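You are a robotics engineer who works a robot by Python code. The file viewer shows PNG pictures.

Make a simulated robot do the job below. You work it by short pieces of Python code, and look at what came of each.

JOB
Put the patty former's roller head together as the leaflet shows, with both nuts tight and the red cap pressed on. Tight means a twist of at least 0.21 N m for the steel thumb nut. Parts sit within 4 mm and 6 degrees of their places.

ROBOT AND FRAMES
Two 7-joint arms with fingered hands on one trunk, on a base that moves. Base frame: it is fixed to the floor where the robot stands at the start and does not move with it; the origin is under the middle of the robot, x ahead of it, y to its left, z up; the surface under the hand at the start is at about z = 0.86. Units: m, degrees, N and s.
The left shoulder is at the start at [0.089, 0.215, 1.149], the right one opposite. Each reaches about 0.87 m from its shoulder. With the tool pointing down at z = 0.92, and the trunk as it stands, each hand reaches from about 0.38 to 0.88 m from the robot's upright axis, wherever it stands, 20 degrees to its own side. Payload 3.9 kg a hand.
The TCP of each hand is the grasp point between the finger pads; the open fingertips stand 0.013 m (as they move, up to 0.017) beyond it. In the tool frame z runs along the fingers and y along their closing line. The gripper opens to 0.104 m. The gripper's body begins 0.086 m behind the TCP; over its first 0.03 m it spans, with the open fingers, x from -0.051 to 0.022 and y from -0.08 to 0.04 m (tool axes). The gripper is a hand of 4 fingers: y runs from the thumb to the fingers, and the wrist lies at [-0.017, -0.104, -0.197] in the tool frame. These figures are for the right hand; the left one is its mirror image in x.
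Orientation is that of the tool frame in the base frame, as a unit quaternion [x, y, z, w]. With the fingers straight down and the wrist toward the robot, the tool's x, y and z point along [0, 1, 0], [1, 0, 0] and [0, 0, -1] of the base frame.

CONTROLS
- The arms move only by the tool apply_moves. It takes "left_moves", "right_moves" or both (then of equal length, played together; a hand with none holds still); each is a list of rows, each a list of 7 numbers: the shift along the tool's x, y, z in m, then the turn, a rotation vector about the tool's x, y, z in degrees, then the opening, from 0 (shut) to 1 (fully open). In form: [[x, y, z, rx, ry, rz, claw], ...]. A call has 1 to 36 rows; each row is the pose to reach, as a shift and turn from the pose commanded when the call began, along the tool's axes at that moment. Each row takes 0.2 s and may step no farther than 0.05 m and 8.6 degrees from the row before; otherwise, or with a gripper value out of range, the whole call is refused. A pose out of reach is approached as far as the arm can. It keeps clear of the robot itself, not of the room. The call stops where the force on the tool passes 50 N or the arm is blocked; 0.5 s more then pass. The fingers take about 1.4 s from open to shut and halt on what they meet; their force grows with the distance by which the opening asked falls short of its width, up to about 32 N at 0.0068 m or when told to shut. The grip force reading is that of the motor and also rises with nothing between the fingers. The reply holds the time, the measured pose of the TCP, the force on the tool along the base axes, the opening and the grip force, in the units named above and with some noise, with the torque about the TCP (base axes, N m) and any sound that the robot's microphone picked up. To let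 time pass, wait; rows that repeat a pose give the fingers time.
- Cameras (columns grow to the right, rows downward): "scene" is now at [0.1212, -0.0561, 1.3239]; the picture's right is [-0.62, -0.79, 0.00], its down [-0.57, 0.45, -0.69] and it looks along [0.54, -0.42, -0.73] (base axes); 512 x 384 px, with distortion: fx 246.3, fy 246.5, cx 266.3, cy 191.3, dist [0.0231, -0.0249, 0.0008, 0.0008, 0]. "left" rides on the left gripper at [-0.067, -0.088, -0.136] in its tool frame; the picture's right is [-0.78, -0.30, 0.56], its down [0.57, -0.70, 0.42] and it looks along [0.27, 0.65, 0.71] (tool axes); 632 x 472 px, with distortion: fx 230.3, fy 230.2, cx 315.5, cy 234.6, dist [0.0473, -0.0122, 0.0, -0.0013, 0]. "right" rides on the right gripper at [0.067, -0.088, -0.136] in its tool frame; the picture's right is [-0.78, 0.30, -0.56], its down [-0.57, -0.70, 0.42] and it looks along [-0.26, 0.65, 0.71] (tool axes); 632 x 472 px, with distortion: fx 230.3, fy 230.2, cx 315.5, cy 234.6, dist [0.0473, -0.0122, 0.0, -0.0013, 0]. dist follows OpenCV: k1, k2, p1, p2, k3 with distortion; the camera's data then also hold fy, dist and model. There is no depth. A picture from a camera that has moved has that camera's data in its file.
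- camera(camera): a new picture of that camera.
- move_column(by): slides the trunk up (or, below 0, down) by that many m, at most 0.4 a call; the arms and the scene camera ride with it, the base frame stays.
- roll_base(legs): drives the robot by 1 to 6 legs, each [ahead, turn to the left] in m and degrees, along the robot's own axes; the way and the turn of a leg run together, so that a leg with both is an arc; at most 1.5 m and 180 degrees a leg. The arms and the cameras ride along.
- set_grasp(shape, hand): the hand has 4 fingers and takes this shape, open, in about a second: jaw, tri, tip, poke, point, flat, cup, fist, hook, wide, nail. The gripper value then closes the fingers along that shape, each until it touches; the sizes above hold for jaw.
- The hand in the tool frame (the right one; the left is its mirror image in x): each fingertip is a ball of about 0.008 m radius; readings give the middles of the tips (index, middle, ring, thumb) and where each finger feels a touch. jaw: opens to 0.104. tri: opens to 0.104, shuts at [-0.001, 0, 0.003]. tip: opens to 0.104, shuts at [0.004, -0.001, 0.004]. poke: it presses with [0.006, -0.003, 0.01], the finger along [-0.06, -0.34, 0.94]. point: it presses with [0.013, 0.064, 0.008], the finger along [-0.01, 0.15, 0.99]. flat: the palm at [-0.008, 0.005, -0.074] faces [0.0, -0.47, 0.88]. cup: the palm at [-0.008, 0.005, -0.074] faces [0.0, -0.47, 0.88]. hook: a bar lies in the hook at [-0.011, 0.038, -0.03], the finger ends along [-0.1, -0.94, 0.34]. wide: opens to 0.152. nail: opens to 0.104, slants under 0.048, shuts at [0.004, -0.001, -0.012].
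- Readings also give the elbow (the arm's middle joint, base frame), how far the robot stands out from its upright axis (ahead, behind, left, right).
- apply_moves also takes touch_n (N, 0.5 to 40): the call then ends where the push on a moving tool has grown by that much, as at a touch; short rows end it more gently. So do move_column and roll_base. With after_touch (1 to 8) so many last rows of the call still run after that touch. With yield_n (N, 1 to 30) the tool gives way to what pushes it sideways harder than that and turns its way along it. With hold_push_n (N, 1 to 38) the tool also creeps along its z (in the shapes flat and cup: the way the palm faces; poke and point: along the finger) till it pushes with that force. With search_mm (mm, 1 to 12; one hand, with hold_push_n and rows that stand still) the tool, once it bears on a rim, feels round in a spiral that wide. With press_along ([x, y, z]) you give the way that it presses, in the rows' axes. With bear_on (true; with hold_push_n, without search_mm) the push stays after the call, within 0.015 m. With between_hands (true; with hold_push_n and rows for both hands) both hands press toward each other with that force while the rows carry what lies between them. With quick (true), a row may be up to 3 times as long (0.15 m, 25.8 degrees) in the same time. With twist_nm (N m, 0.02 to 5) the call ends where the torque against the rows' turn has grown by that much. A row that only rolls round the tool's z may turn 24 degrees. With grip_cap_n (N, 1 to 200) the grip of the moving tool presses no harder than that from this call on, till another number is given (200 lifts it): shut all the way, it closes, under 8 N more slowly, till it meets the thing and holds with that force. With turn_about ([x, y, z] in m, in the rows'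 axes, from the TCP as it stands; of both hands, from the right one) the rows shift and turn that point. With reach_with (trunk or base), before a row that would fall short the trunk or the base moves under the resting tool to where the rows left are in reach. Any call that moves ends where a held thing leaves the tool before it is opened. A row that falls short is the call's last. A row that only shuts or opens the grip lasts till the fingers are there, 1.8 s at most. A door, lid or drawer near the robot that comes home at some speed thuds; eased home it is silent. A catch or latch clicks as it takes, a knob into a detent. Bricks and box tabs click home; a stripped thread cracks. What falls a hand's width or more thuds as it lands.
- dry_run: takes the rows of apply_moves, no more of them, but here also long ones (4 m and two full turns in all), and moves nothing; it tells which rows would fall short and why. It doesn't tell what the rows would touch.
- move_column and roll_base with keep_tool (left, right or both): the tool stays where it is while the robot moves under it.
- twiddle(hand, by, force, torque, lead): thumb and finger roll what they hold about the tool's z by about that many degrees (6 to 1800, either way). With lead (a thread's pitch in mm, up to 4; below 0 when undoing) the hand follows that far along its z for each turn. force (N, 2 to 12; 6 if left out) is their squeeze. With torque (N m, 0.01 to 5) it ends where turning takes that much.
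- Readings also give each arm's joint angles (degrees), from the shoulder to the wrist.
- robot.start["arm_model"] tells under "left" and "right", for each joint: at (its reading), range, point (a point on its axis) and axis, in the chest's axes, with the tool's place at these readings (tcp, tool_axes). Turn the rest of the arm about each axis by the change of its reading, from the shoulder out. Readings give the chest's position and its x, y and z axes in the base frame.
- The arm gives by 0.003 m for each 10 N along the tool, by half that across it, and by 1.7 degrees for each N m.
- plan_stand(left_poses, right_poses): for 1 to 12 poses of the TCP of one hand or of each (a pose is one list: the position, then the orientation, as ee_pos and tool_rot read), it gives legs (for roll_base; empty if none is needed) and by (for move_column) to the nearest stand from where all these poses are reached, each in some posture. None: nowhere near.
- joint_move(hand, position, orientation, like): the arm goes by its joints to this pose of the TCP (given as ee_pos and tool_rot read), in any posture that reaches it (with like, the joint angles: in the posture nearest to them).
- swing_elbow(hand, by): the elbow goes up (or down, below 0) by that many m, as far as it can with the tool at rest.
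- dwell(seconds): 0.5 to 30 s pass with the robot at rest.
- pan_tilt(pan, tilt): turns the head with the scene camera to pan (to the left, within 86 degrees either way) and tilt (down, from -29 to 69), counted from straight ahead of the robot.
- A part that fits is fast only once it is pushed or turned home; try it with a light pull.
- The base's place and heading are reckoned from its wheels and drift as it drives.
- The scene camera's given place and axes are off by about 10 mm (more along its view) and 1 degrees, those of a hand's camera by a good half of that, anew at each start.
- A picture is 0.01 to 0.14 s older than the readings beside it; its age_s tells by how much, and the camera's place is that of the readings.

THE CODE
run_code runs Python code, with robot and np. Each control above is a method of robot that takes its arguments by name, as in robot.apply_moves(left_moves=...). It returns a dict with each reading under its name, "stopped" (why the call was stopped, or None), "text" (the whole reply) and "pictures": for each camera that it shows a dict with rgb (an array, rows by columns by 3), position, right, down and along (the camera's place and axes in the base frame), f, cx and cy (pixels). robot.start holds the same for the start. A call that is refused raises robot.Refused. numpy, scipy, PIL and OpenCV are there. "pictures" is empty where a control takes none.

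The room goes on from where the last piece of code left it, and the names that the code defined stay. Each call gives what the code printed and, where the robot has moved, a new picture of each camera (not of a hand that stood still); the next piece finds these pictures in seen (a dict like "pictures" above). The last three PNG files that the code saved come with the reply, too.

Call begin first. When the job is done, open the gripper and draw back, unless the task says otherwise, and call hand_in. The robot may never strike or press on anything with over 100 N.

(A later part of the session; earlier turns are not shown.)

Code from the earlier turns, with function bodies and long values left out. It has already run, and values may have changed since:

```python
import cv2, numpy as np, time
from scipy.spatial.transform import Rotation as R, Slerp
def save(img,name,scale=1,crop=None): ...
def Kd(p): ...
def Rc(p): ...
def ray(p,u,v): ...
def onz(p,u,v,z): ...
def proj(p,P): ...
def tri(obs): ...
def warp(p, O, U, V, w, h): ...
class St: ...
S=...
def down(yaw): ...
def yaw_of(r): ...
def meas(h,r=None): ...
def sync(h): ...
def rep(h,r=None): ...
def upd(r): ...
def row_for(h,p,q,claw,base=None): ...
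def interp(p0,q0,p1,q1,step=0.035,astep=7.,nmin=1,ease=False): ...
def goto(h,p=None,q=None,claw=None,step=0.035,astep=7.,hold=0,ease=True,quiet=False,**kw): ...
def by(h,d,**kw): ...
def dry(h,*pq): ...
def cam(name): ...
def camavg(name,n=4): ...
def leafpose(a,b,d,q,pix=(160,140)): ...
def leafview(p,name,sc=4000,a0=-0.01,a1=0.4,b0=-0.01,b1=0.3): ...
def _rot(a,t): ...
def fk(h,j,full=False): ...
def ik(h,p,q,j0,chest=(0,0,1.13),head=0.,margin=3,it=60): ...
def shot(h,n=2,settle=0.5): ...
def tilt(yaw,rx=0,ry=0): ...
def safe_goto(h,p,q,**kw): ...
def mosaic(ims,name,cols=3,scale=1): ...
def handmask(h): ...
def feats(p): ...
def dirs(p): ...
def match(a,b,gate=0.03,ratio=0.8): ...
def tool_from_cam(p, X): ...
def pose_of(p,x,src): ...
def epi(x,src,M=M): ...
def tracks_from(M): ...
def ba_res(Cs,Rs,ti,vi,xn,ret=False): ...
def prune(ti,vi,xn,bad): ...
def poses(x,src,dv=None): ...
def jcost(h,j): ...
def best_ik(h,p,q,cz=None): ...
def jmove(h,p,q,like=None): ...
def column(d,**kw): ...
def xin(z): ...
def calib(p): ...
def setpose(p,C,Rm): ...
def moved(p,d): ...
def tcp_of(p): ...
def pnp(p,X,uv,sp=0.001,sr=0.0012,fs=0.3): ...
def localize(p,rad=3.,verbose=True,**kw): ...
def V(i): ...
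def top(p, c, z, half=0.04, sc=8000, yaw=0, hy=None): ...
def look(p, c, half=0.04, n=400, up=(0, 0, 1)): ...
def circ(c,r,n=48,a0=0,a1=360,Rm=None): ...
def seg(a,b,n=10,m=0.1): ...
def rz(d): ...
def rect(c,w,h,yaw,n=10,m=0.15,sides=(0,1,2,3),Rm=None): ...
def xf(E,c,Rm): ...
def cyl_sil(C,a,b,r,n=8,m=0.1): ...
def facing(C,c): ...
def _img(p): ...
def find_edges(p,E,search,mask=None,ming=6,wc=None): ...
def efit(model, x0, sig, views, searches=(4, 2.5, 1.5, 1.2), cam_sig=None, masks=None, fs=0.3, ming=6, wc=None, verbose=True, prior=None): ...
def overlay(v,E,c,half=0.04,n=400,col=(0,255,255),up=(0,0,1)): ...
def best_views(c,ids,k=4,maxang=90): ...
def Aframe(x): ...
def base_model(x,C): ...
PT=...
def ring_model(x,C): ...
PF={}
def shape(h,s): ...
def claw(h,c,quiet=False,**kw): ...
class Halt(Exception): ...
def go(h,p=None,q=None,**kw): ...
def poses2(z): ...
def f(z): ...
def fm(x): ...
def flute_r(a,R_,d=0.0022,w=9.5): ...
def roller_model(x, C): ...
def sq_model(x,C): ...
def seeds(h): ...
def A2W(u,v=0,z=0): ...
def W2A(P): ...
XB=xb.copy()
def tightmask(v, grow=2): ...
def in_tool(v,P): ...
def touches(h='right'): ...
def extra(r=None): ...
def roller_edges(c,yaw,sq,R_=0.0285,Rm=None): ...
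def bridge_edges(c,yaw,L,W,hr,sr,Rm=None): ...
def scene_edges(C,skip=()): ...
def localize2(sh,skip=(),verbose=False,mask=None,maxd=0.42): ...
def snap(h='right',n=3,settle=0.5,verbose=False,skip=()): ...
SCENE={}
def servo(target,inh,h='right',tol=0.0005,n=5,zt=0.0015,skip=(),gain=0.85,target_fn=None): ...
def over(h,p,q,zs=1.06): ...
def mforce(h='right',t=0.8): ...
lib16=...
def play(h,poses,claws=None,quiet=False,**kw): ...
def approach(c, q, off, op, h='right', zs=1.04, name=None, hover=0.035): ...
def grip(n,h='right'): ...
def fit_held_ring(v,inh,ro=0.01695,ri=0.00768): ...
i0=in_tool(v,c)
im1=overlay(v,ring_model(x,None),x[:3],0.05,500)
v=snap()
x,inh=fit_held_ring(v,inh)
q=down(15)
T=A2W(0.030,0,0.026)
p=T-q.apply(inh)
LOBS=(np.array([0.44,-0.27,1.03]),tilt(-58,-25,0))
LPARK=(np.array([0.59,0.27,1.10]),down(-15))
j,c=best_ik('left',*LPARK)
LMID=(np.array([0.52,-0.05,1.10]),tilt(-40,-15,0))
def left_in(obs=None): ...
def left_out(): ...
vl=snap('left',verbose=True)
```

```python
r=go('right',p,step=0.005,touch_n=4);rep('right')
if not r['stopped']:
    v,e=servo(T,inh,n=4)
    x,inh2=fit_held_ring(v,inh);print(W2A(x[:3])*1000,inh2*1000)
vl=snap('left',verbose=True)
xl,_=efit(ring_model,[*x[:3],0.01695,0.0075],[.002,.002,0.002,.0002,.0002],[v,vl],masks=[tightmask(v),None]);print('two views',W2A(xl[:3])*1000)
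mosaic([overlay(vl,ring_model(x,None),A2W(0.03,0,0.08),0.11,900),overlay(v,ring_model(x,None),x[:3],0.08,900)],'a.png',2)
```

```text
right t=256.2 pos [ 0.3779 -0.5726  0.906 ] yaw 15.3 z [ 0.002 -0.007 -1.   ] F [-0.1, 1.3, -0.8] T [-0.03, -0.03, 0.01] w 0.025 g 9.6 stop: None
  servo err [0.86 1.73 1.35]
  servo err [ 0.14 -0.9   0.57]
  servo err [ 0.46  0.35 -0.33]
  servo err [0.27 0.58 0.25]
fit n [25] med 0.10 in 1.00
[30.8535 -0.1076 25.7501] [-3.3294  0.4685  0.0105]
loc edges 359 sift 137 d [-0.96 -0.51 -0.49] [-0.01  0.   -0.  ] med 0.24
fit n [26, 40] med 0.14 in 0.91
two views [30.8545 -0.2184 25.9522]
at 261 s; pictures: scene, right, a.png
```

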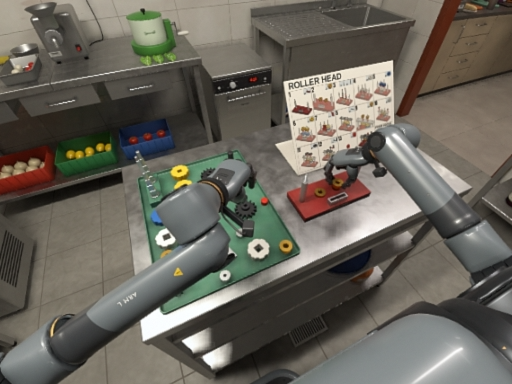

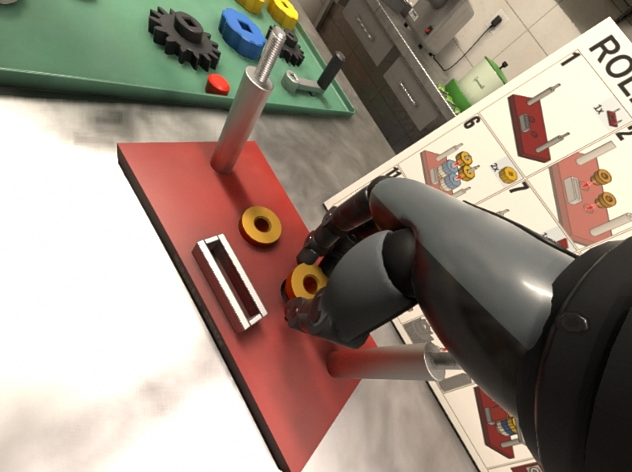

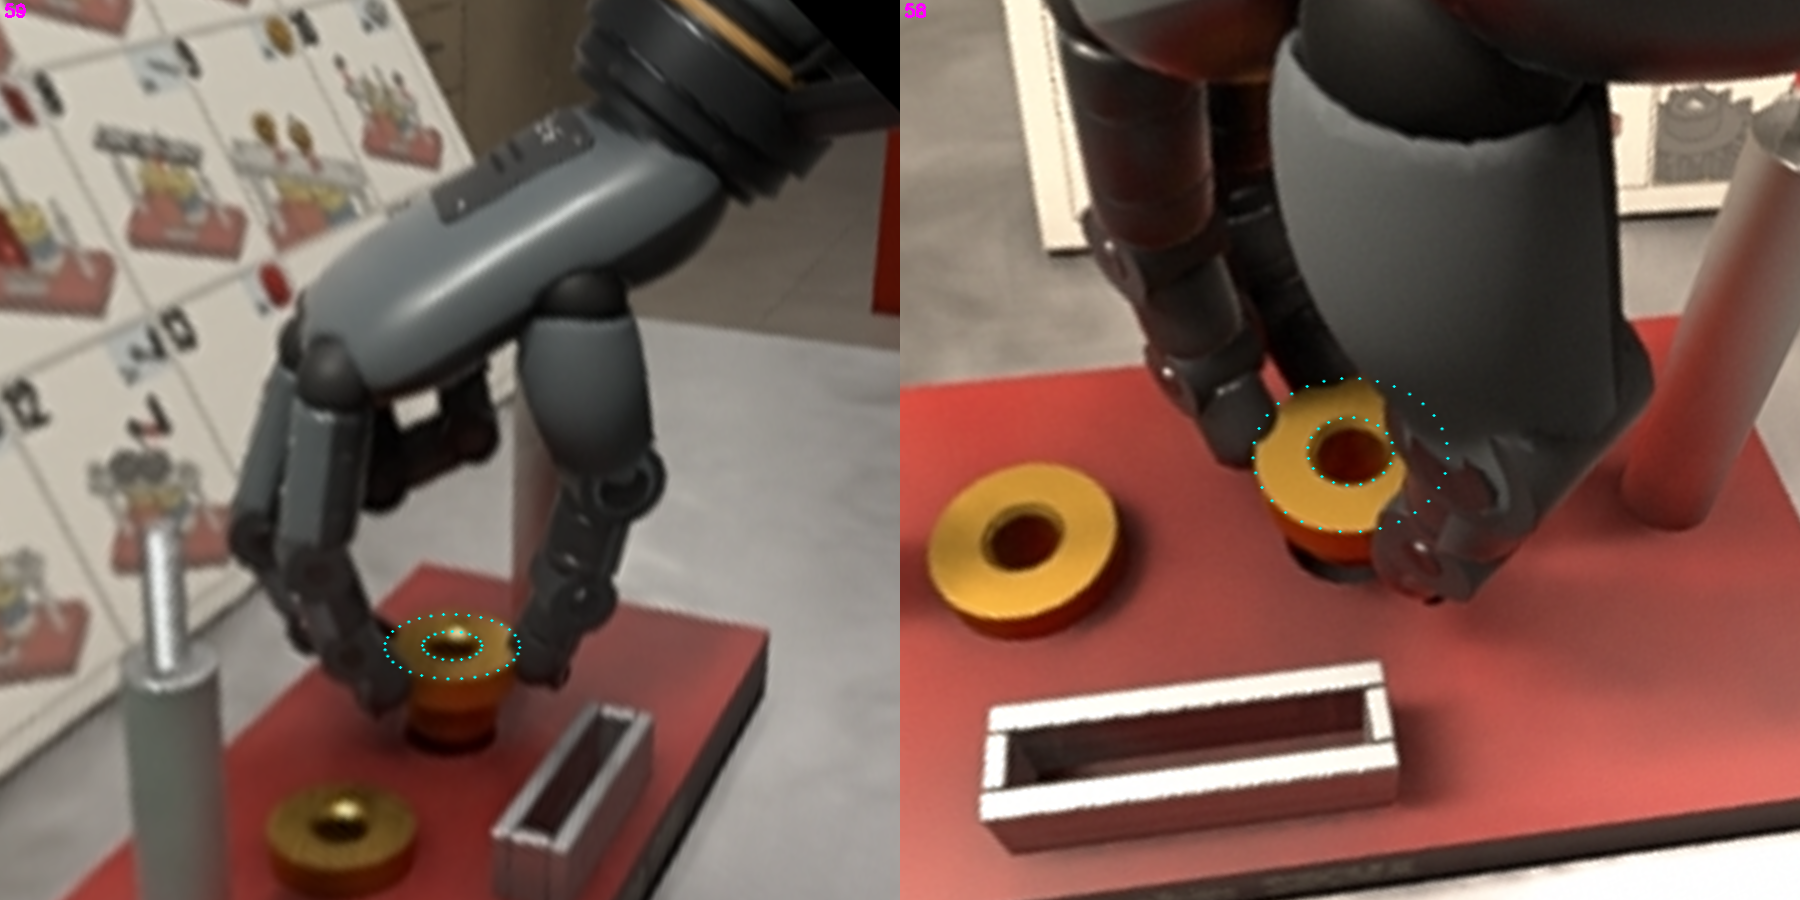

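```python
F0=mforce()
o,Q=Aframe(XB)
r=go('right',S.cmd['right'][0]+Q@np.array([-0.0006,0.0001,-0.0135]),step=0.0015,touch_n=3,ease=False);rep('right');print(mforce()-F0)
v=snap();p_,q_=tcp_of(v);a=W2A(p_+q_.apply(inh));print(a*1000)
if a[2]<0.016:
    r=claw('right',0.38);print(extra())
    go('right',S.cmd['right'][0]+[0,0,0.03],step=0.008)
    v1=snap();go('right',S.cmd['right'][0]+[0,0,0.13]);v2=snap();vl=snap('left')
    for u in(-0.03,0.03):
        x,_=efit(ring_model,[*A2W(u,0,0.010),0.01695,0.00768],[.002,.002,0.003,.0003,.0003],[v1,v2,vl],masks=[tightmask(v1),tightmask(v2),None]);print(W2A(x[:3])*1000,x[3:]*1000)
    mosaic([overlay(w,[ring_model(x,None)],A2W(0,0,0.01),0.06,600) for w in(v1,v2,vl)],'a.png',3)
```

```text
right t=263.1 pos [ 0.3783 -0.5695  0.9031] yaw 15.3 z [ 0.004 -0.005 -1.   ] F [-1.1, -0.4, 0.1] T [0.04, 0.01, 0.03] w 0.0255 g 10.5 stop: stopped in row 6 (right hand): the force on the tool changed by as much as was asked; the commanded pose now lies on the row's line, as far along as the tool got
[-0.99  0.67  1.43]
[29.9493  0.5033 20.7555]
at 264 s; pictures: scene, right
```

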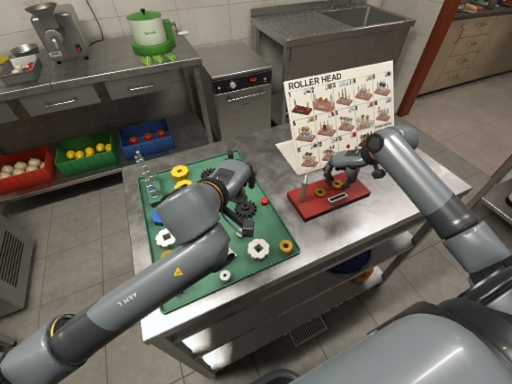

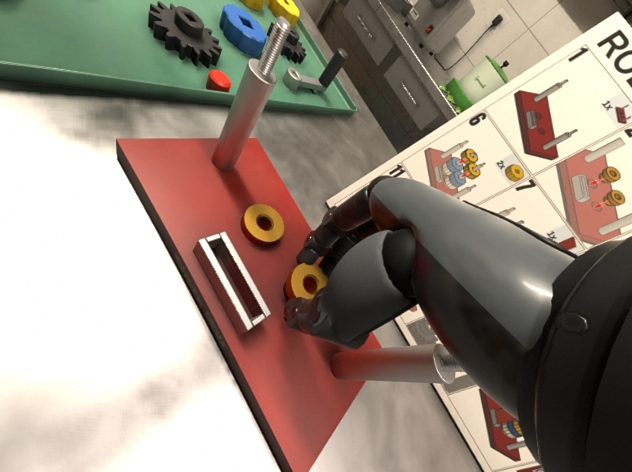

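```python
r=go('right',S.cmd['right'][0]+np.array([-0.0006,0.0003,-0.008]),step=0.001,touch_n=4,ease=False);rep('right');print(mforce()-F0)
v=snap();p_,q_=tcp_of(v);a=W2A(p_+q_.apply(inh));print(a*1000)
if a[2]<0.016:
    r=claw('right',0.38);print(extra())
    go('right',S.cmd['right'][0]+[0,0,0.03],step=0.008)
    v1=snap();go('right',S.cmd['right'][0]+[0,0,0.13]);v2=snap();vl=snap('left')
    for u in(-0.03,0.03):
        x,_=efit(ring_model,[*A2W(u,0,0.010),0.01695,0.00768],[.002,.002,0.003,.0003,.0003],[v1,v2,vl],masks=[tightmask(v1),tightmask(v2),None]);print(W2A(x[:3])*1000,x[3:]*1000)
    mosaic([overlay(w,[ring_model(x,None)],A2W(0,0,0.01),0.06,600) for w in(v1,v2,vl)],'a.png',3)
```

```text
right t=266.6 pos [ 0.3769 -0.5691  0.8953] yaw 15.3 z [ 0.004 -0.005 -1.   ] F [1.8, -0.5, -0.7] T [0.01, -0.04, -0.01] w 0.0251 g 9.9 stop: None
[ 1.69 -0.31  0.6 ]
[29.5744 -1.1703 13.6028]
right t=269.3 pos [ 0.3764 -0.5682  0.8948] yaw 15.3 z [ 0.004 -0.005 -1.   ] F [-0.4, 0.0, -0.5] T [0.02, 0.0, 0.01] w 0.0389 g 0.0 stop: None
["right joints allow a turn about the tool's z of: [240.0, -160.0]"]
fit n [52, 52, 49] med 0.11 in 1.00
[-30.4836   0.1876   9.5905] [17.1107  7.5554]
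fit n [42, 52, 50] med 0.11 in 0.98
[30.5488 -0.5714  9.6522] [17.0663  7.5377]
at 274 s; pictures: scene, right, a.png
```

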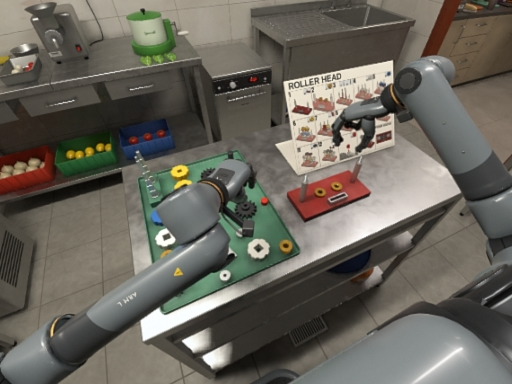

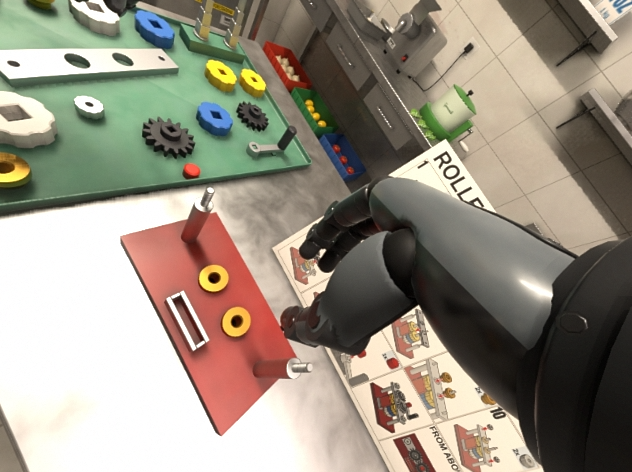

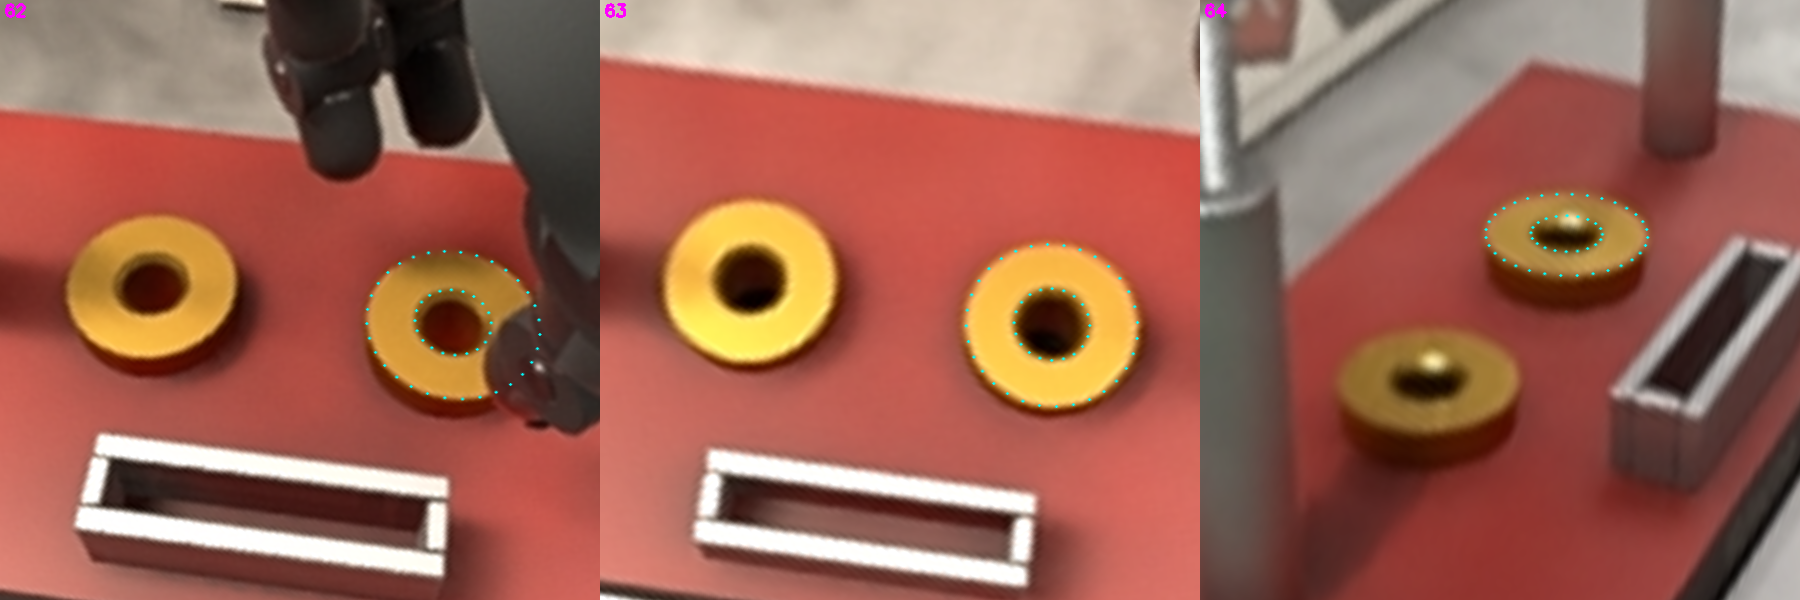

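```python
BUL=A2W(-0.0305,0.0002,0.0097);BUR=A2W(0.0305,-0.0006,0.0097)
SCENE['buL']=lambda C:ring_model([*BUL,0.0171,0.0075],C)
SCENE['buR']=lambda C:ring_model([*BUR,0.0171,0.0075],C)
def side(v,c,z0,z1,half=0.025,sc=5000):
    d=np.array([c[0],c[1],0])-v['position']*[1,1,0];d/=np.linalg.norm(d);r=np.array([d[1],-d[0],0])
    im=warp(v,np.array([c[0],c[1],z1])-r*half,r/sc,np.array([0,0,-1/sc]),int(2*half*sc),int((z1-z0)*sc)).copy()
    for z in np.arange(np.ceil(z0*100)/100,z1,0.01):
        y=int((z1-z)*sc);cv2.line(im,(0,y),(14,y),(255,0,255),1);cv2.putText(im,'%d'%round(z*1000),(16,y+4),0,0.35,(255,0,255),1)
    cv2.putText(im,'%s az%d el%d'%(v.get('id'),facing(v['position'],c),np.degrees(np.arctan2(v['position'][2]-(z0+z1)/2,np.linalg.norm((v['position']-c)[:2])))),(4,14),0,0.5,(255,0,255),2)
    return im
for k,nm in(('shL','a.png'),('shS','b.png')):
    c=PT[k]
    mosaic([side(V(i),c,0.86,1.045) for i in(19,20,16,17,8,28,32)],nm,7)
```

```text
at 274 s; pictures: a.png, b.png
```

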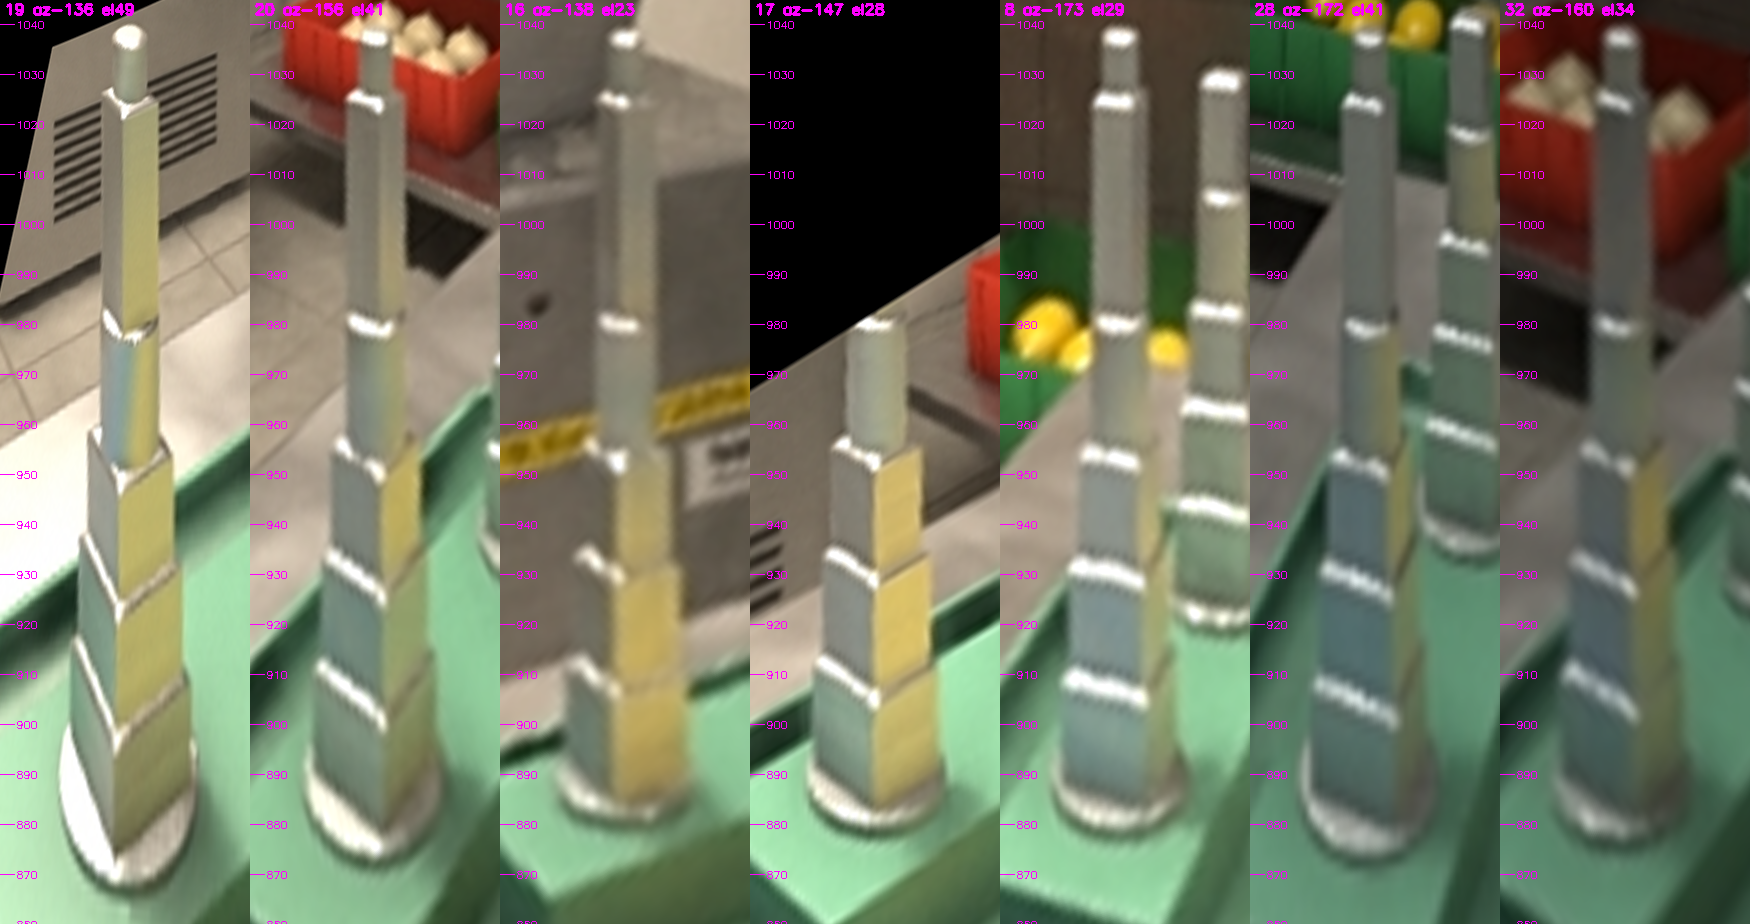

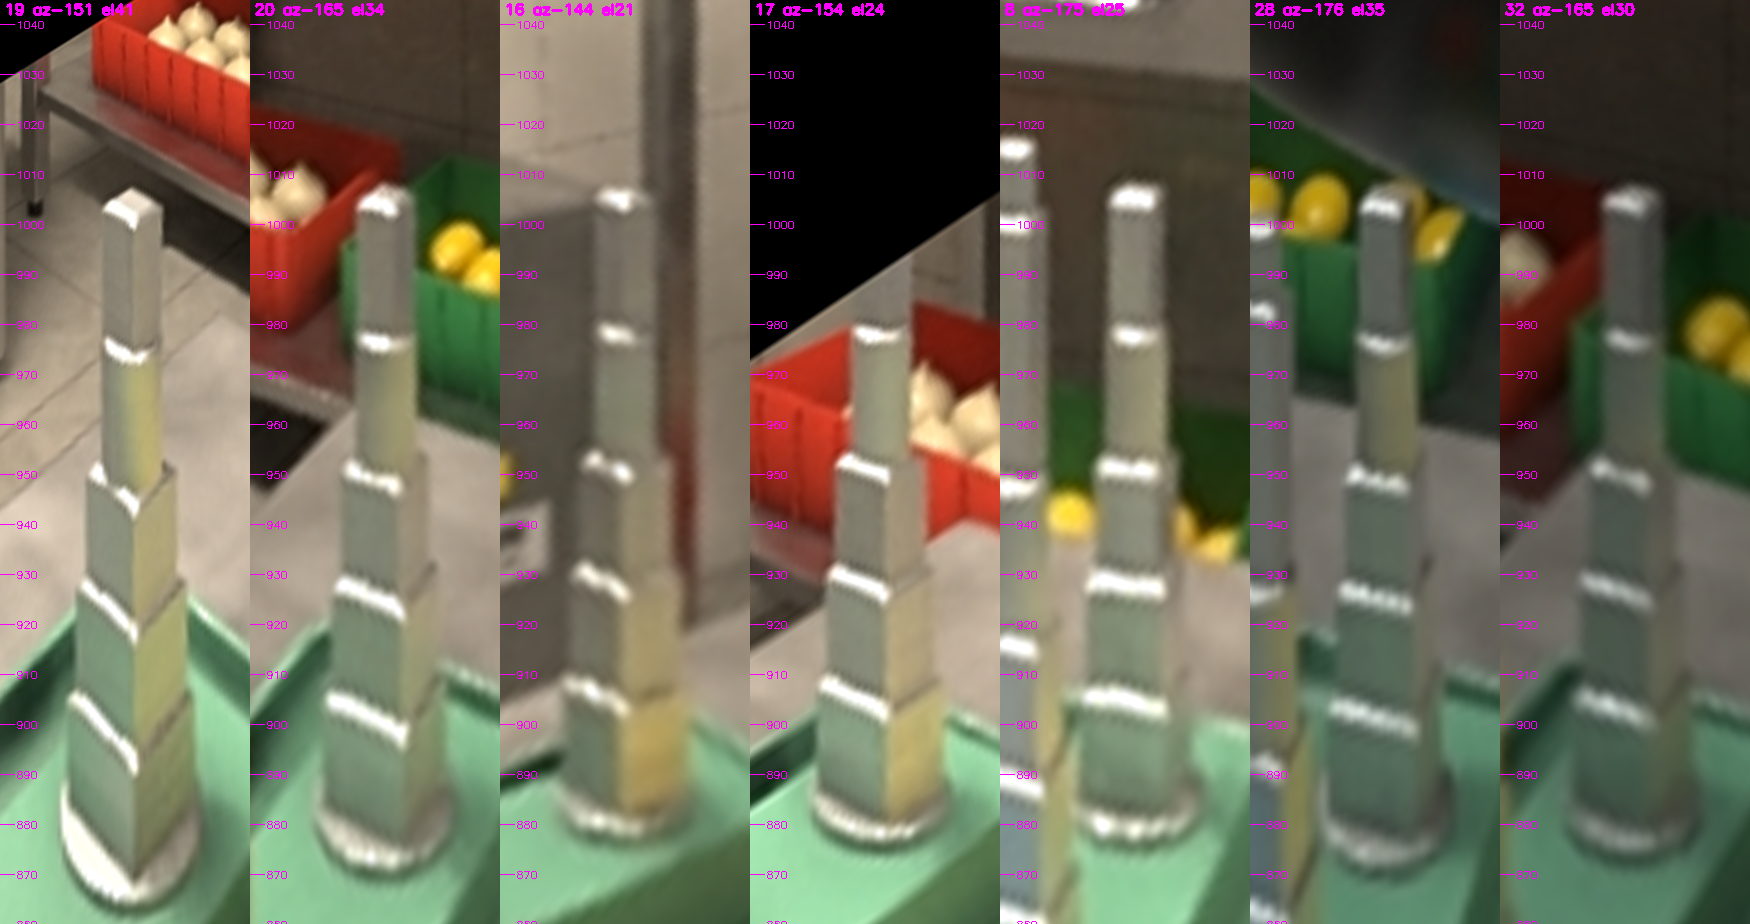

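```python
left_out()
go('right',[0.50,-0.35,1.08],down(0))
sv=[]
for p,q in [([0.70,-0.21,1.04],tilt(20,0,0)),([0.75,-0.22,1.03],tilt(25,0,0)),([0.74,-0.20,1.03],tilt(0,0,0)),([0.66,-0.16,1.06],tilt(-15,0,0)),([0.68,-0.10,1.09],tilt(-40,0,0))]:
    try:
        go('right',p,q);sv.append(snap(verbose=True));print(S.last['right_joint angles'])
    except Halt as e: print(e)
c=np.array([0.75,-0.127,0.955])
mosaic([overlay(v,np.zeros((0,6)),c,0.11,620) for v in sv],'a.png',3)
```

```text
loc edges 212 sift 105 d [ 0.22 -0.15  0.04] [0.02 0.05 0.05] med 0.15
[62.1, 23.3, -39.2, 70.7, 50.0, -69.7, 9.4]
loc edges 161 sift 112 d [-0.21  0.04 -0.42] [ 0.02  0.03 -0.  ] med 0.13
[74.3, 14.7, -39.2, 41.3, 59.7, -61.8, -9.6]
loc edges 145 sift 84 d [ 0.8  -0.05  0.06] [-0.06 -0.02 -0.05] med 0.12
[68.0, 14.7, -43.3, 55.7, 37.5, -66.8, 29.9]
loc edges 266 sift 69 d [ 0.55  0.21 -0.17] [-0.02  0.02 -0.01] med 0.15
[59.3, 17.4, -44.1, 82.8, 24.2, -88.2, 55.0]
loc edges 187 sift 68 d [ 1.07 -0.17 -0.36] [-0.04  0.   -0.02] med 0.15
[77.9, 7.1, -55.3, 62.7, 30.6, -97.8, 83.6]
at 292 s; pictures: scene, right, left, a.png
```

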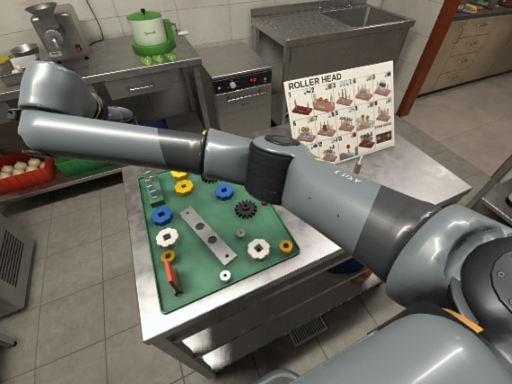

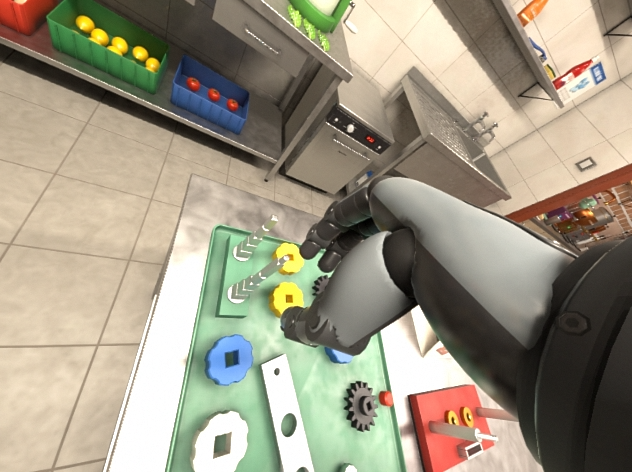

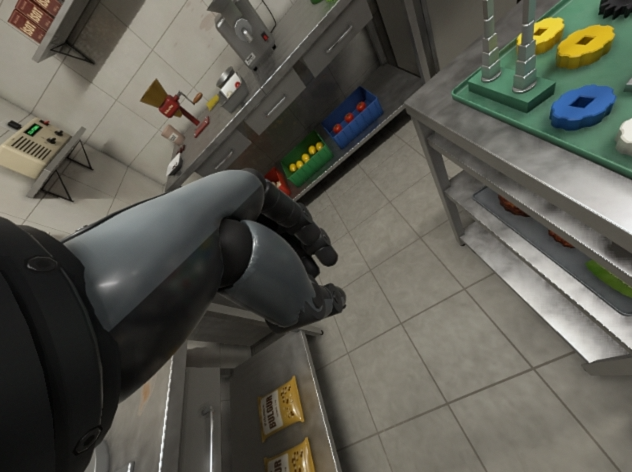

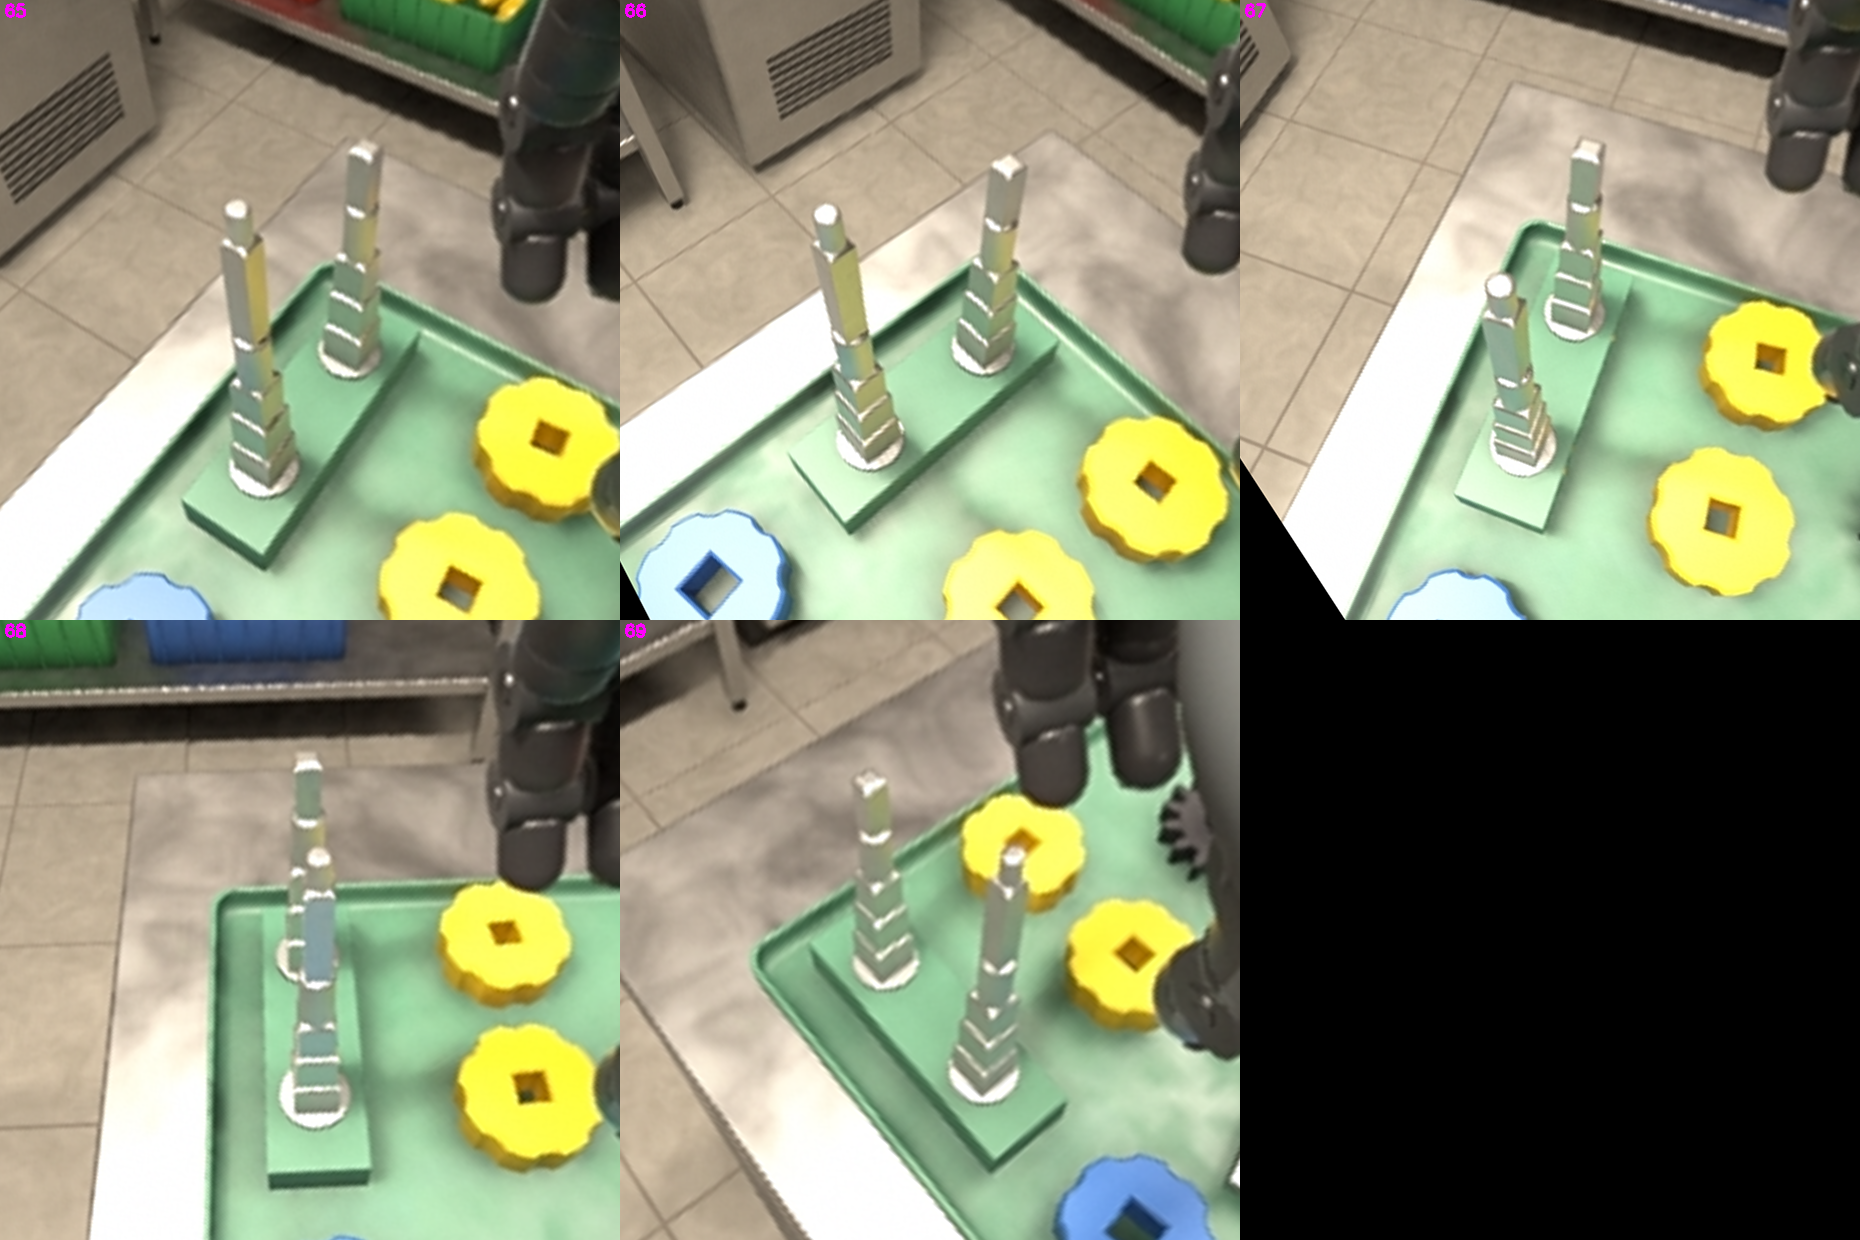

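```python
lib17 = r'''
def tiltR(tx,ty): return R.from_rotvec(np.radians([tx,ty,0])).as_matrix()
SD0=np.array([.017,.0148,.012,.006,.0082,.003,.0135, .023,.046,.069,.095,.122,.140,.153])
def shaft_edges(x,C,long_,xref,D=None,hmin=-1,hmax=1,lower=False):
    # x: collar-top centre, tiltx, tilty, yaw
    D=SD if D is None else D
    s1,s2,s3,r4,s5,r6,rc,h1,h2,h3,h4,h5s,h5l,h6=D;h5=h5l if long_ else h5s
    Rm=tiltR(x[3],x[4])@rz(x[5]);Cl=(tiltR(xref[3],xref[4])@rz(xref[5])).T@(C-np.array(xref[:3]));az=np.arctan2(Cl[1],Cl[0])
    Cc=Rm.T@(C-np.array(x[:3]));E=[]
    for k,(s,za,zb) in enumerate(((s1,0,h1),(s2,h1,h2),(s3,h2,h3),(s5,h4,h5))):
        za0,zb0=[(0,.023),(.023,.046),(.046,.069),(.095,.140 if long_ else .122)][k]
        if zb0<hmin+0.008 or za0>hmax-0.008: continue
        if za0<hmin: za=hmin
        if zb0>hmax: zb=hmax
        vis=[np.cos(az-i*np.pi/2)>0.12 for i in range(4)]
        for i in range(4):
            c=rz(90*i)@np.array([s/2,s/2,0])
            if vis[i] or vis[(i+1)%4]: E.append(seg(c+[0,0,za],c+[0,0,zb],7 if k<3 else 10,0.2))
            if vis[i] and k<3 and zb0<=hmax: E.append(seg(rz(90*i)@[s/2,-s/2,zb-0.0012],rz(90*i)@[s/2,s/2,zb-0.0012],5,0.2))
    if hmin<0.08 and hmax>0.09: E.append(cyl_sil(Cc,[0,0,h3],[0,0,h4],r4,7,0.2))
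    if long_ and hmax>0.15: E.append(cyl_sil(Cc,[0,0,h5],[0,0,h6],r6,4,0.25))
    if hmin<0: a=np.degrees(az);E.append(circ([0,0,-0.0005],rc,14,a-100,a+100))
    if lower: E.append(cyl_sil(Cc,[0,0,-0.003],[0,0,-0.003-LOWLEN],0.006,4,0.3))
    return xf(np.vstack(E),np.array(x[:3]),Rm)
'''
open('/workdir/lib17.py','w').write(lib17)
exec(lib17)
SD=SD0.copy()
vs=sv+[V(i) for i in(19,20,16,28,32)]
def px(v,c,half,n,u,w):
    # inverse of look()
    c=np.array(c,float);d=c-v['position'];d/=np.linalg.norm(d);r=np.cross(d,[0,0,1]);r/=np.linalg.norm(r);dn=np.cross(d,r)
    P=c+r*(u/n*2-1)*half+dn*(w/n*2-1)*half;uv=proj(v,P)[0];return (v,uv[0],uv[1])
tl=tri([px(sv[0],c,.11,620,236,208),px(sv[1],c,.11,620,826-620,213),px(sv[2],c,.11,620,1499-1240,285),px(sv[3],c,.11,620,318,856-620),px(sv[4],c,.11,620,1013-620,854-620)]);print(tl)
ts=tri([px(sv[0],c,.11,620,365,148),px(sv[1],c,.11,620,1008-620,163),px(sv[2],c,.11,620,1588-1240,147),px(sv[3],c,.11,620,308,759-620),px(sv[4],c,.11,620,870-620,777-620)]);print(ts)
xl0=np.r_[tl[0][:2],0.885,0,0,-5];xs0=np.r_[ts[0][:2],0.885,0,0,-5]
def both(x,C): return np.vstack([shaft_edges(x[:6],C,True,xl0,x[12:]),shaft_edges(x[6:12],C,False,xs0,x[12:])])
x,_=efit(both,np.r_[xl0,xs0,SD0],[.002,.002,.002,.5,.5,8]*2+[.001]*3+[.0005,.001,.0005,.001]+[.002]*3+[0]*4,vs,searches=(3,2,1.5,1.2),masks=[tightmask(v) for v in vs])
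print(x[:6],x[6:12],x[12:]*1000);print(efit.sd)
XL=x[:6];XS=x[6:12];SD=x[12:]
mosaic([overlay(v,both(x,v['position']),c,0.10,900) for v in(sv[1],sv[4],vs[5],vs[8])],'a.png',2)
```

```text
(array([ 0.7173, -0.1188,  1.0375]), [9.499816488889796e-05, 0.00039822409768733416, 0.00012873725551669477, 0.00023910019912501857, 0.00022170633368663635])
(array([ 0.7798, -0.1356,  1.0083]), [0.0003117283168201368, 0.00021226964229594474, 0.0004289112993751401, 0.000543868024478363, 0.00026962145840501355])
fit n [291, 291, 250, 271, 251, 292, 293, 283, 1, 229] med 0.23 in 0.85
[  0.7179  -0.1187   0.889    0.1174  -0.0852 -14.59  ] [  0.7809  -0.1354   0.8888   0.1279  -0.1861 -14.4388] [ 17.7097  15.2642  12.7101   5.9249   8.388    3.4298  13.9638  22.9993  45.178   66.9726  95.     122.     140.     153.    ]
[0.0001 0.     0.0001 0.0281 0.0417 0.1921 0.0001 0.     0.0002 0.0336 0.0699 0.2425 0.0001 0.     0.0001 0.     0.     0.     0.0001 0.0002 0.0002 0.0002
 0.     0.     0.     0.    ]
at 292 s; pictures: a.png
```

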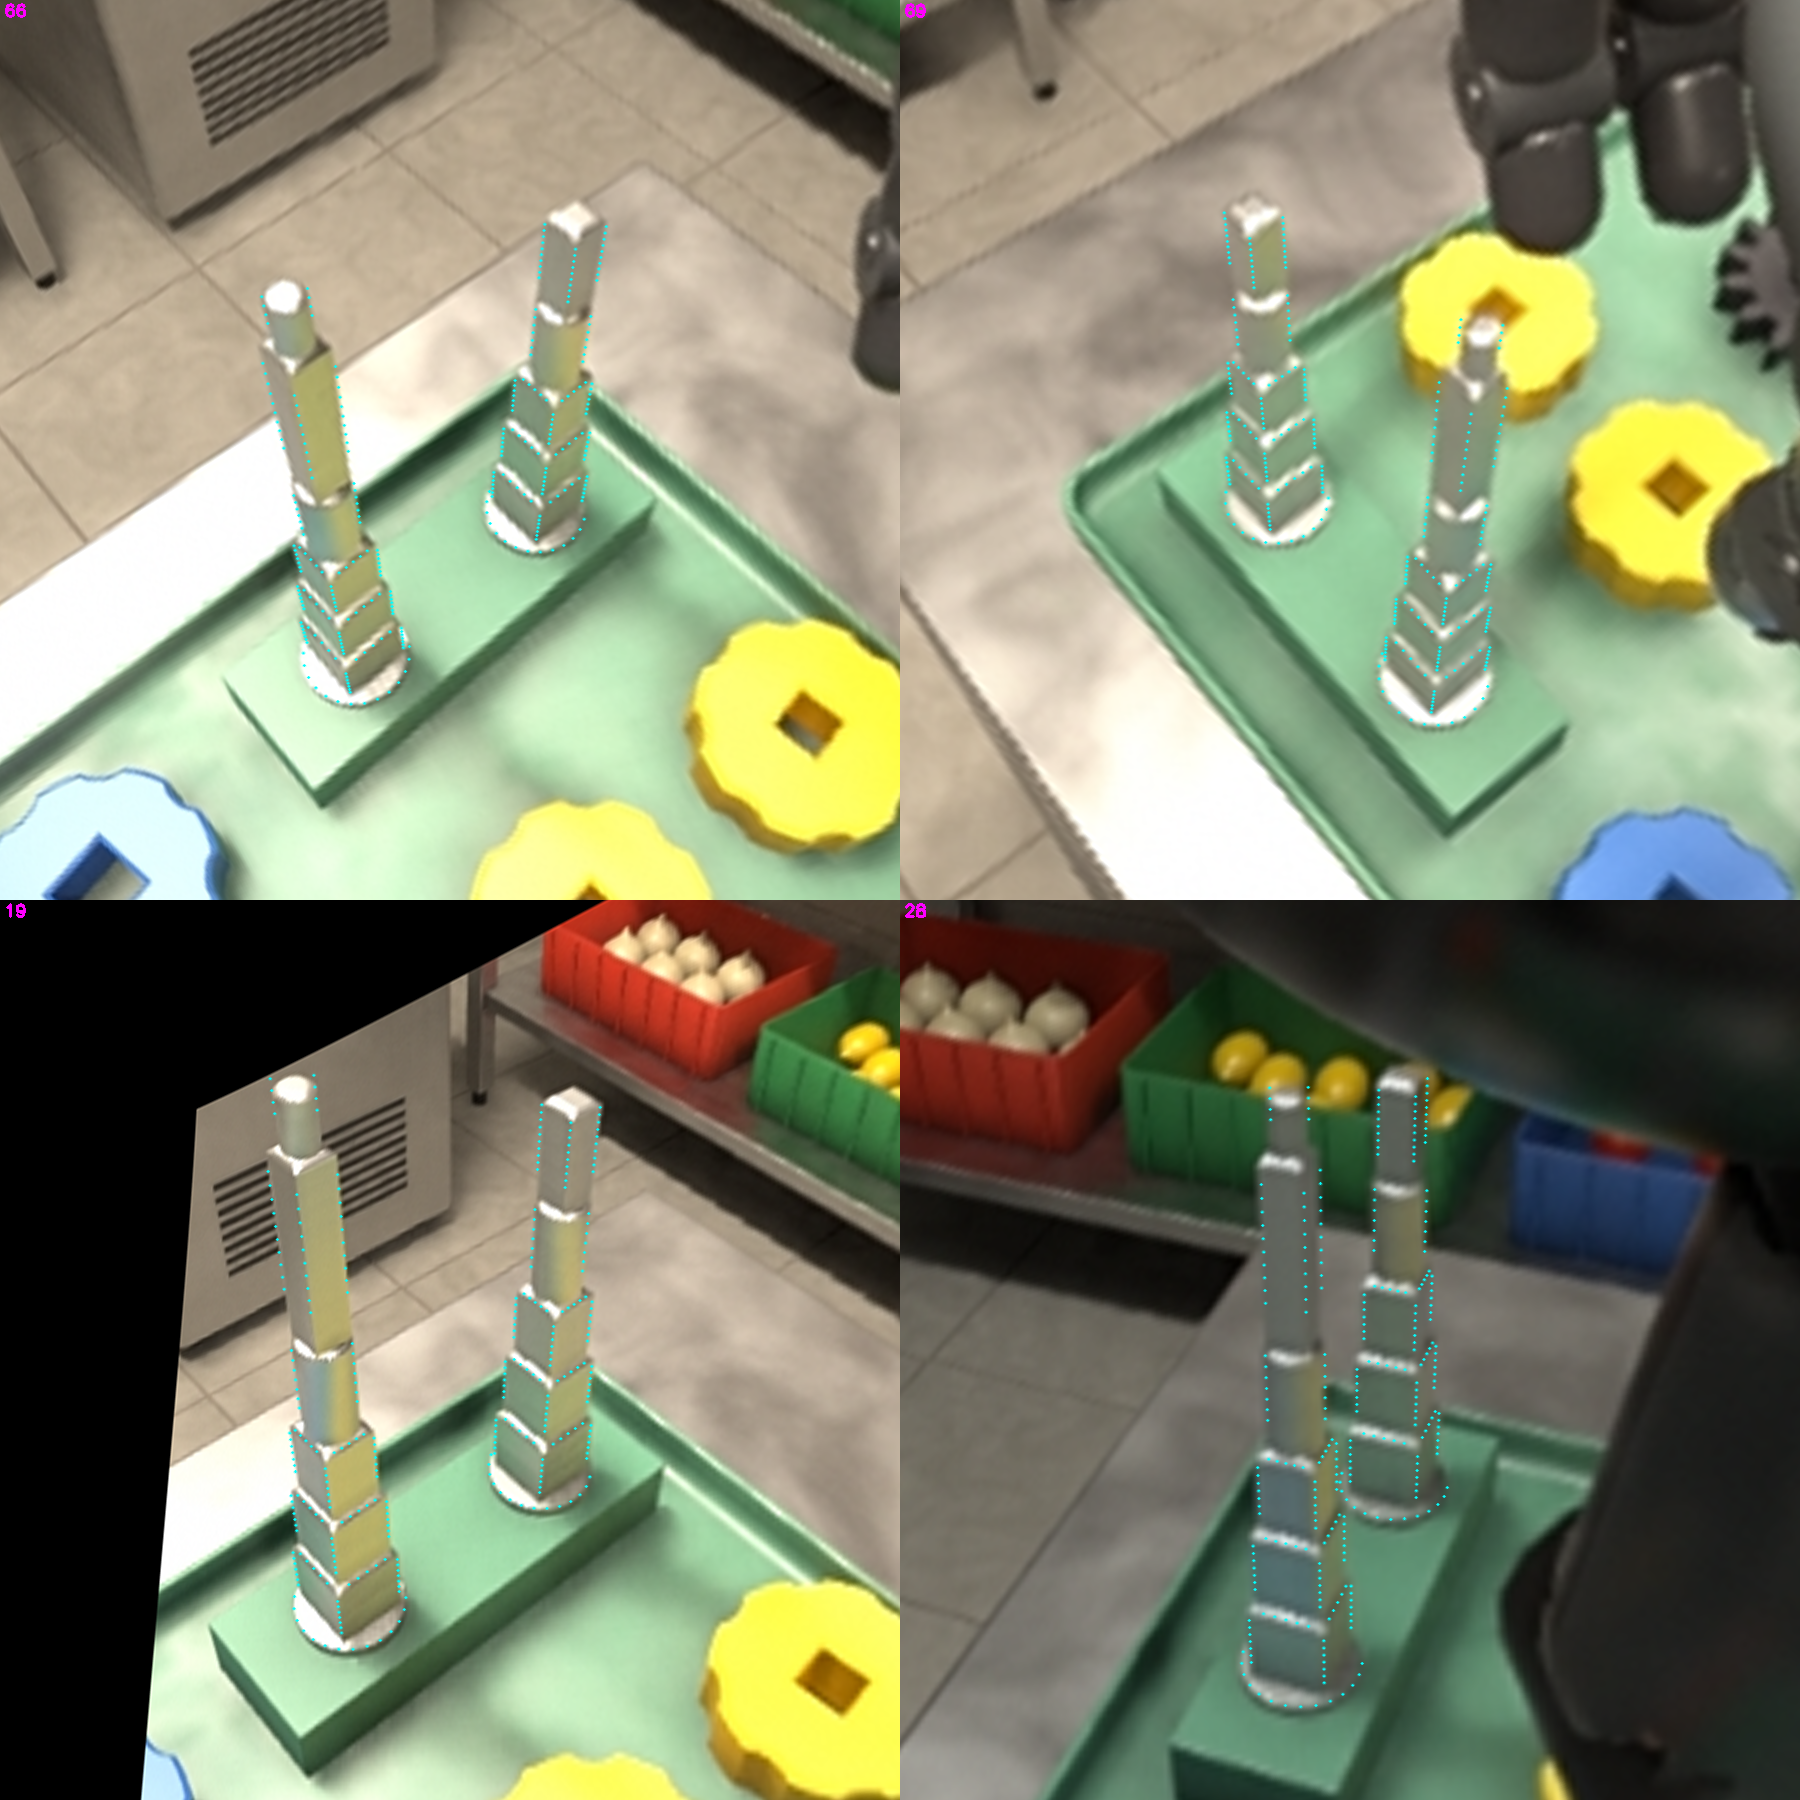

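```python
SD[7:]=[.0228,.045,.067,.093,.1195,.138,.149];SD[5]=0.0032
XL[3:5]=0;XS[3:5]=0
XL0=XL.copy();XS0=XS.copy()
SCENE['shS']=lambda C:shaft_edges(XS0,C,False,XS0)
go('right',[0.70,-0.13,1.09],down(15))
c=XL[:3]+[0,0,0.086];q=down(15.4);off=np.array([-0.0022,0.0015,0.004])
S.claw['right']=0.27
p=c-q.apply(off)
go('right',p+[0,0,0.09],q)
v,e=servo(c+[0,0,0.09],off,tol=0.001,n=2)
r=go('right',S.cmd['right'][0]+[0,0,-0.09]+e,step=0.005,touch_n=3);rep('right')
v,e=servo(c,off,tol=0.0006,n=4,zt=0.001)
x,_=efit(lambda x,C:shaft_edges(x,C,True,XL,hmax=0.07),XL,[.002,.002,0,.3,.3,3],[v],masks=[tightmask(v)],searches=(2,1.5,1.2));print(x,XL)
mosaic([overlay(v,shaft_edges(x,v['position'],True,XL),c-[0,0,0.03],0.07,800)],'a.png',1)
```

```text
servo err [ 1.16 -2.22  0.55]
  servo err [ 0.54  0.21 -0.23]
right t=301.5 pos [ 0.7162 -0.1172  0.9777] yaw 15.5 z [ 0.  0. -1.] F [0.2, 0.7, -0.3] T [0.03, 0.0, 0.02] w 0.0278 g 0.2 stop: None
  servo err [-1.61  0.22  1.08]
  servo err [ 0.42  0.18 -0.18]
fit n [49] med 0.12 in 1.00
[  0.7179  -0.1189   0.889    0.1387   0.3409 -13.8068] [  0.7179  -0.1187   0.889    0.       0.     -14.59  ]
at 303 s; pictures: scene, right, a.png
```

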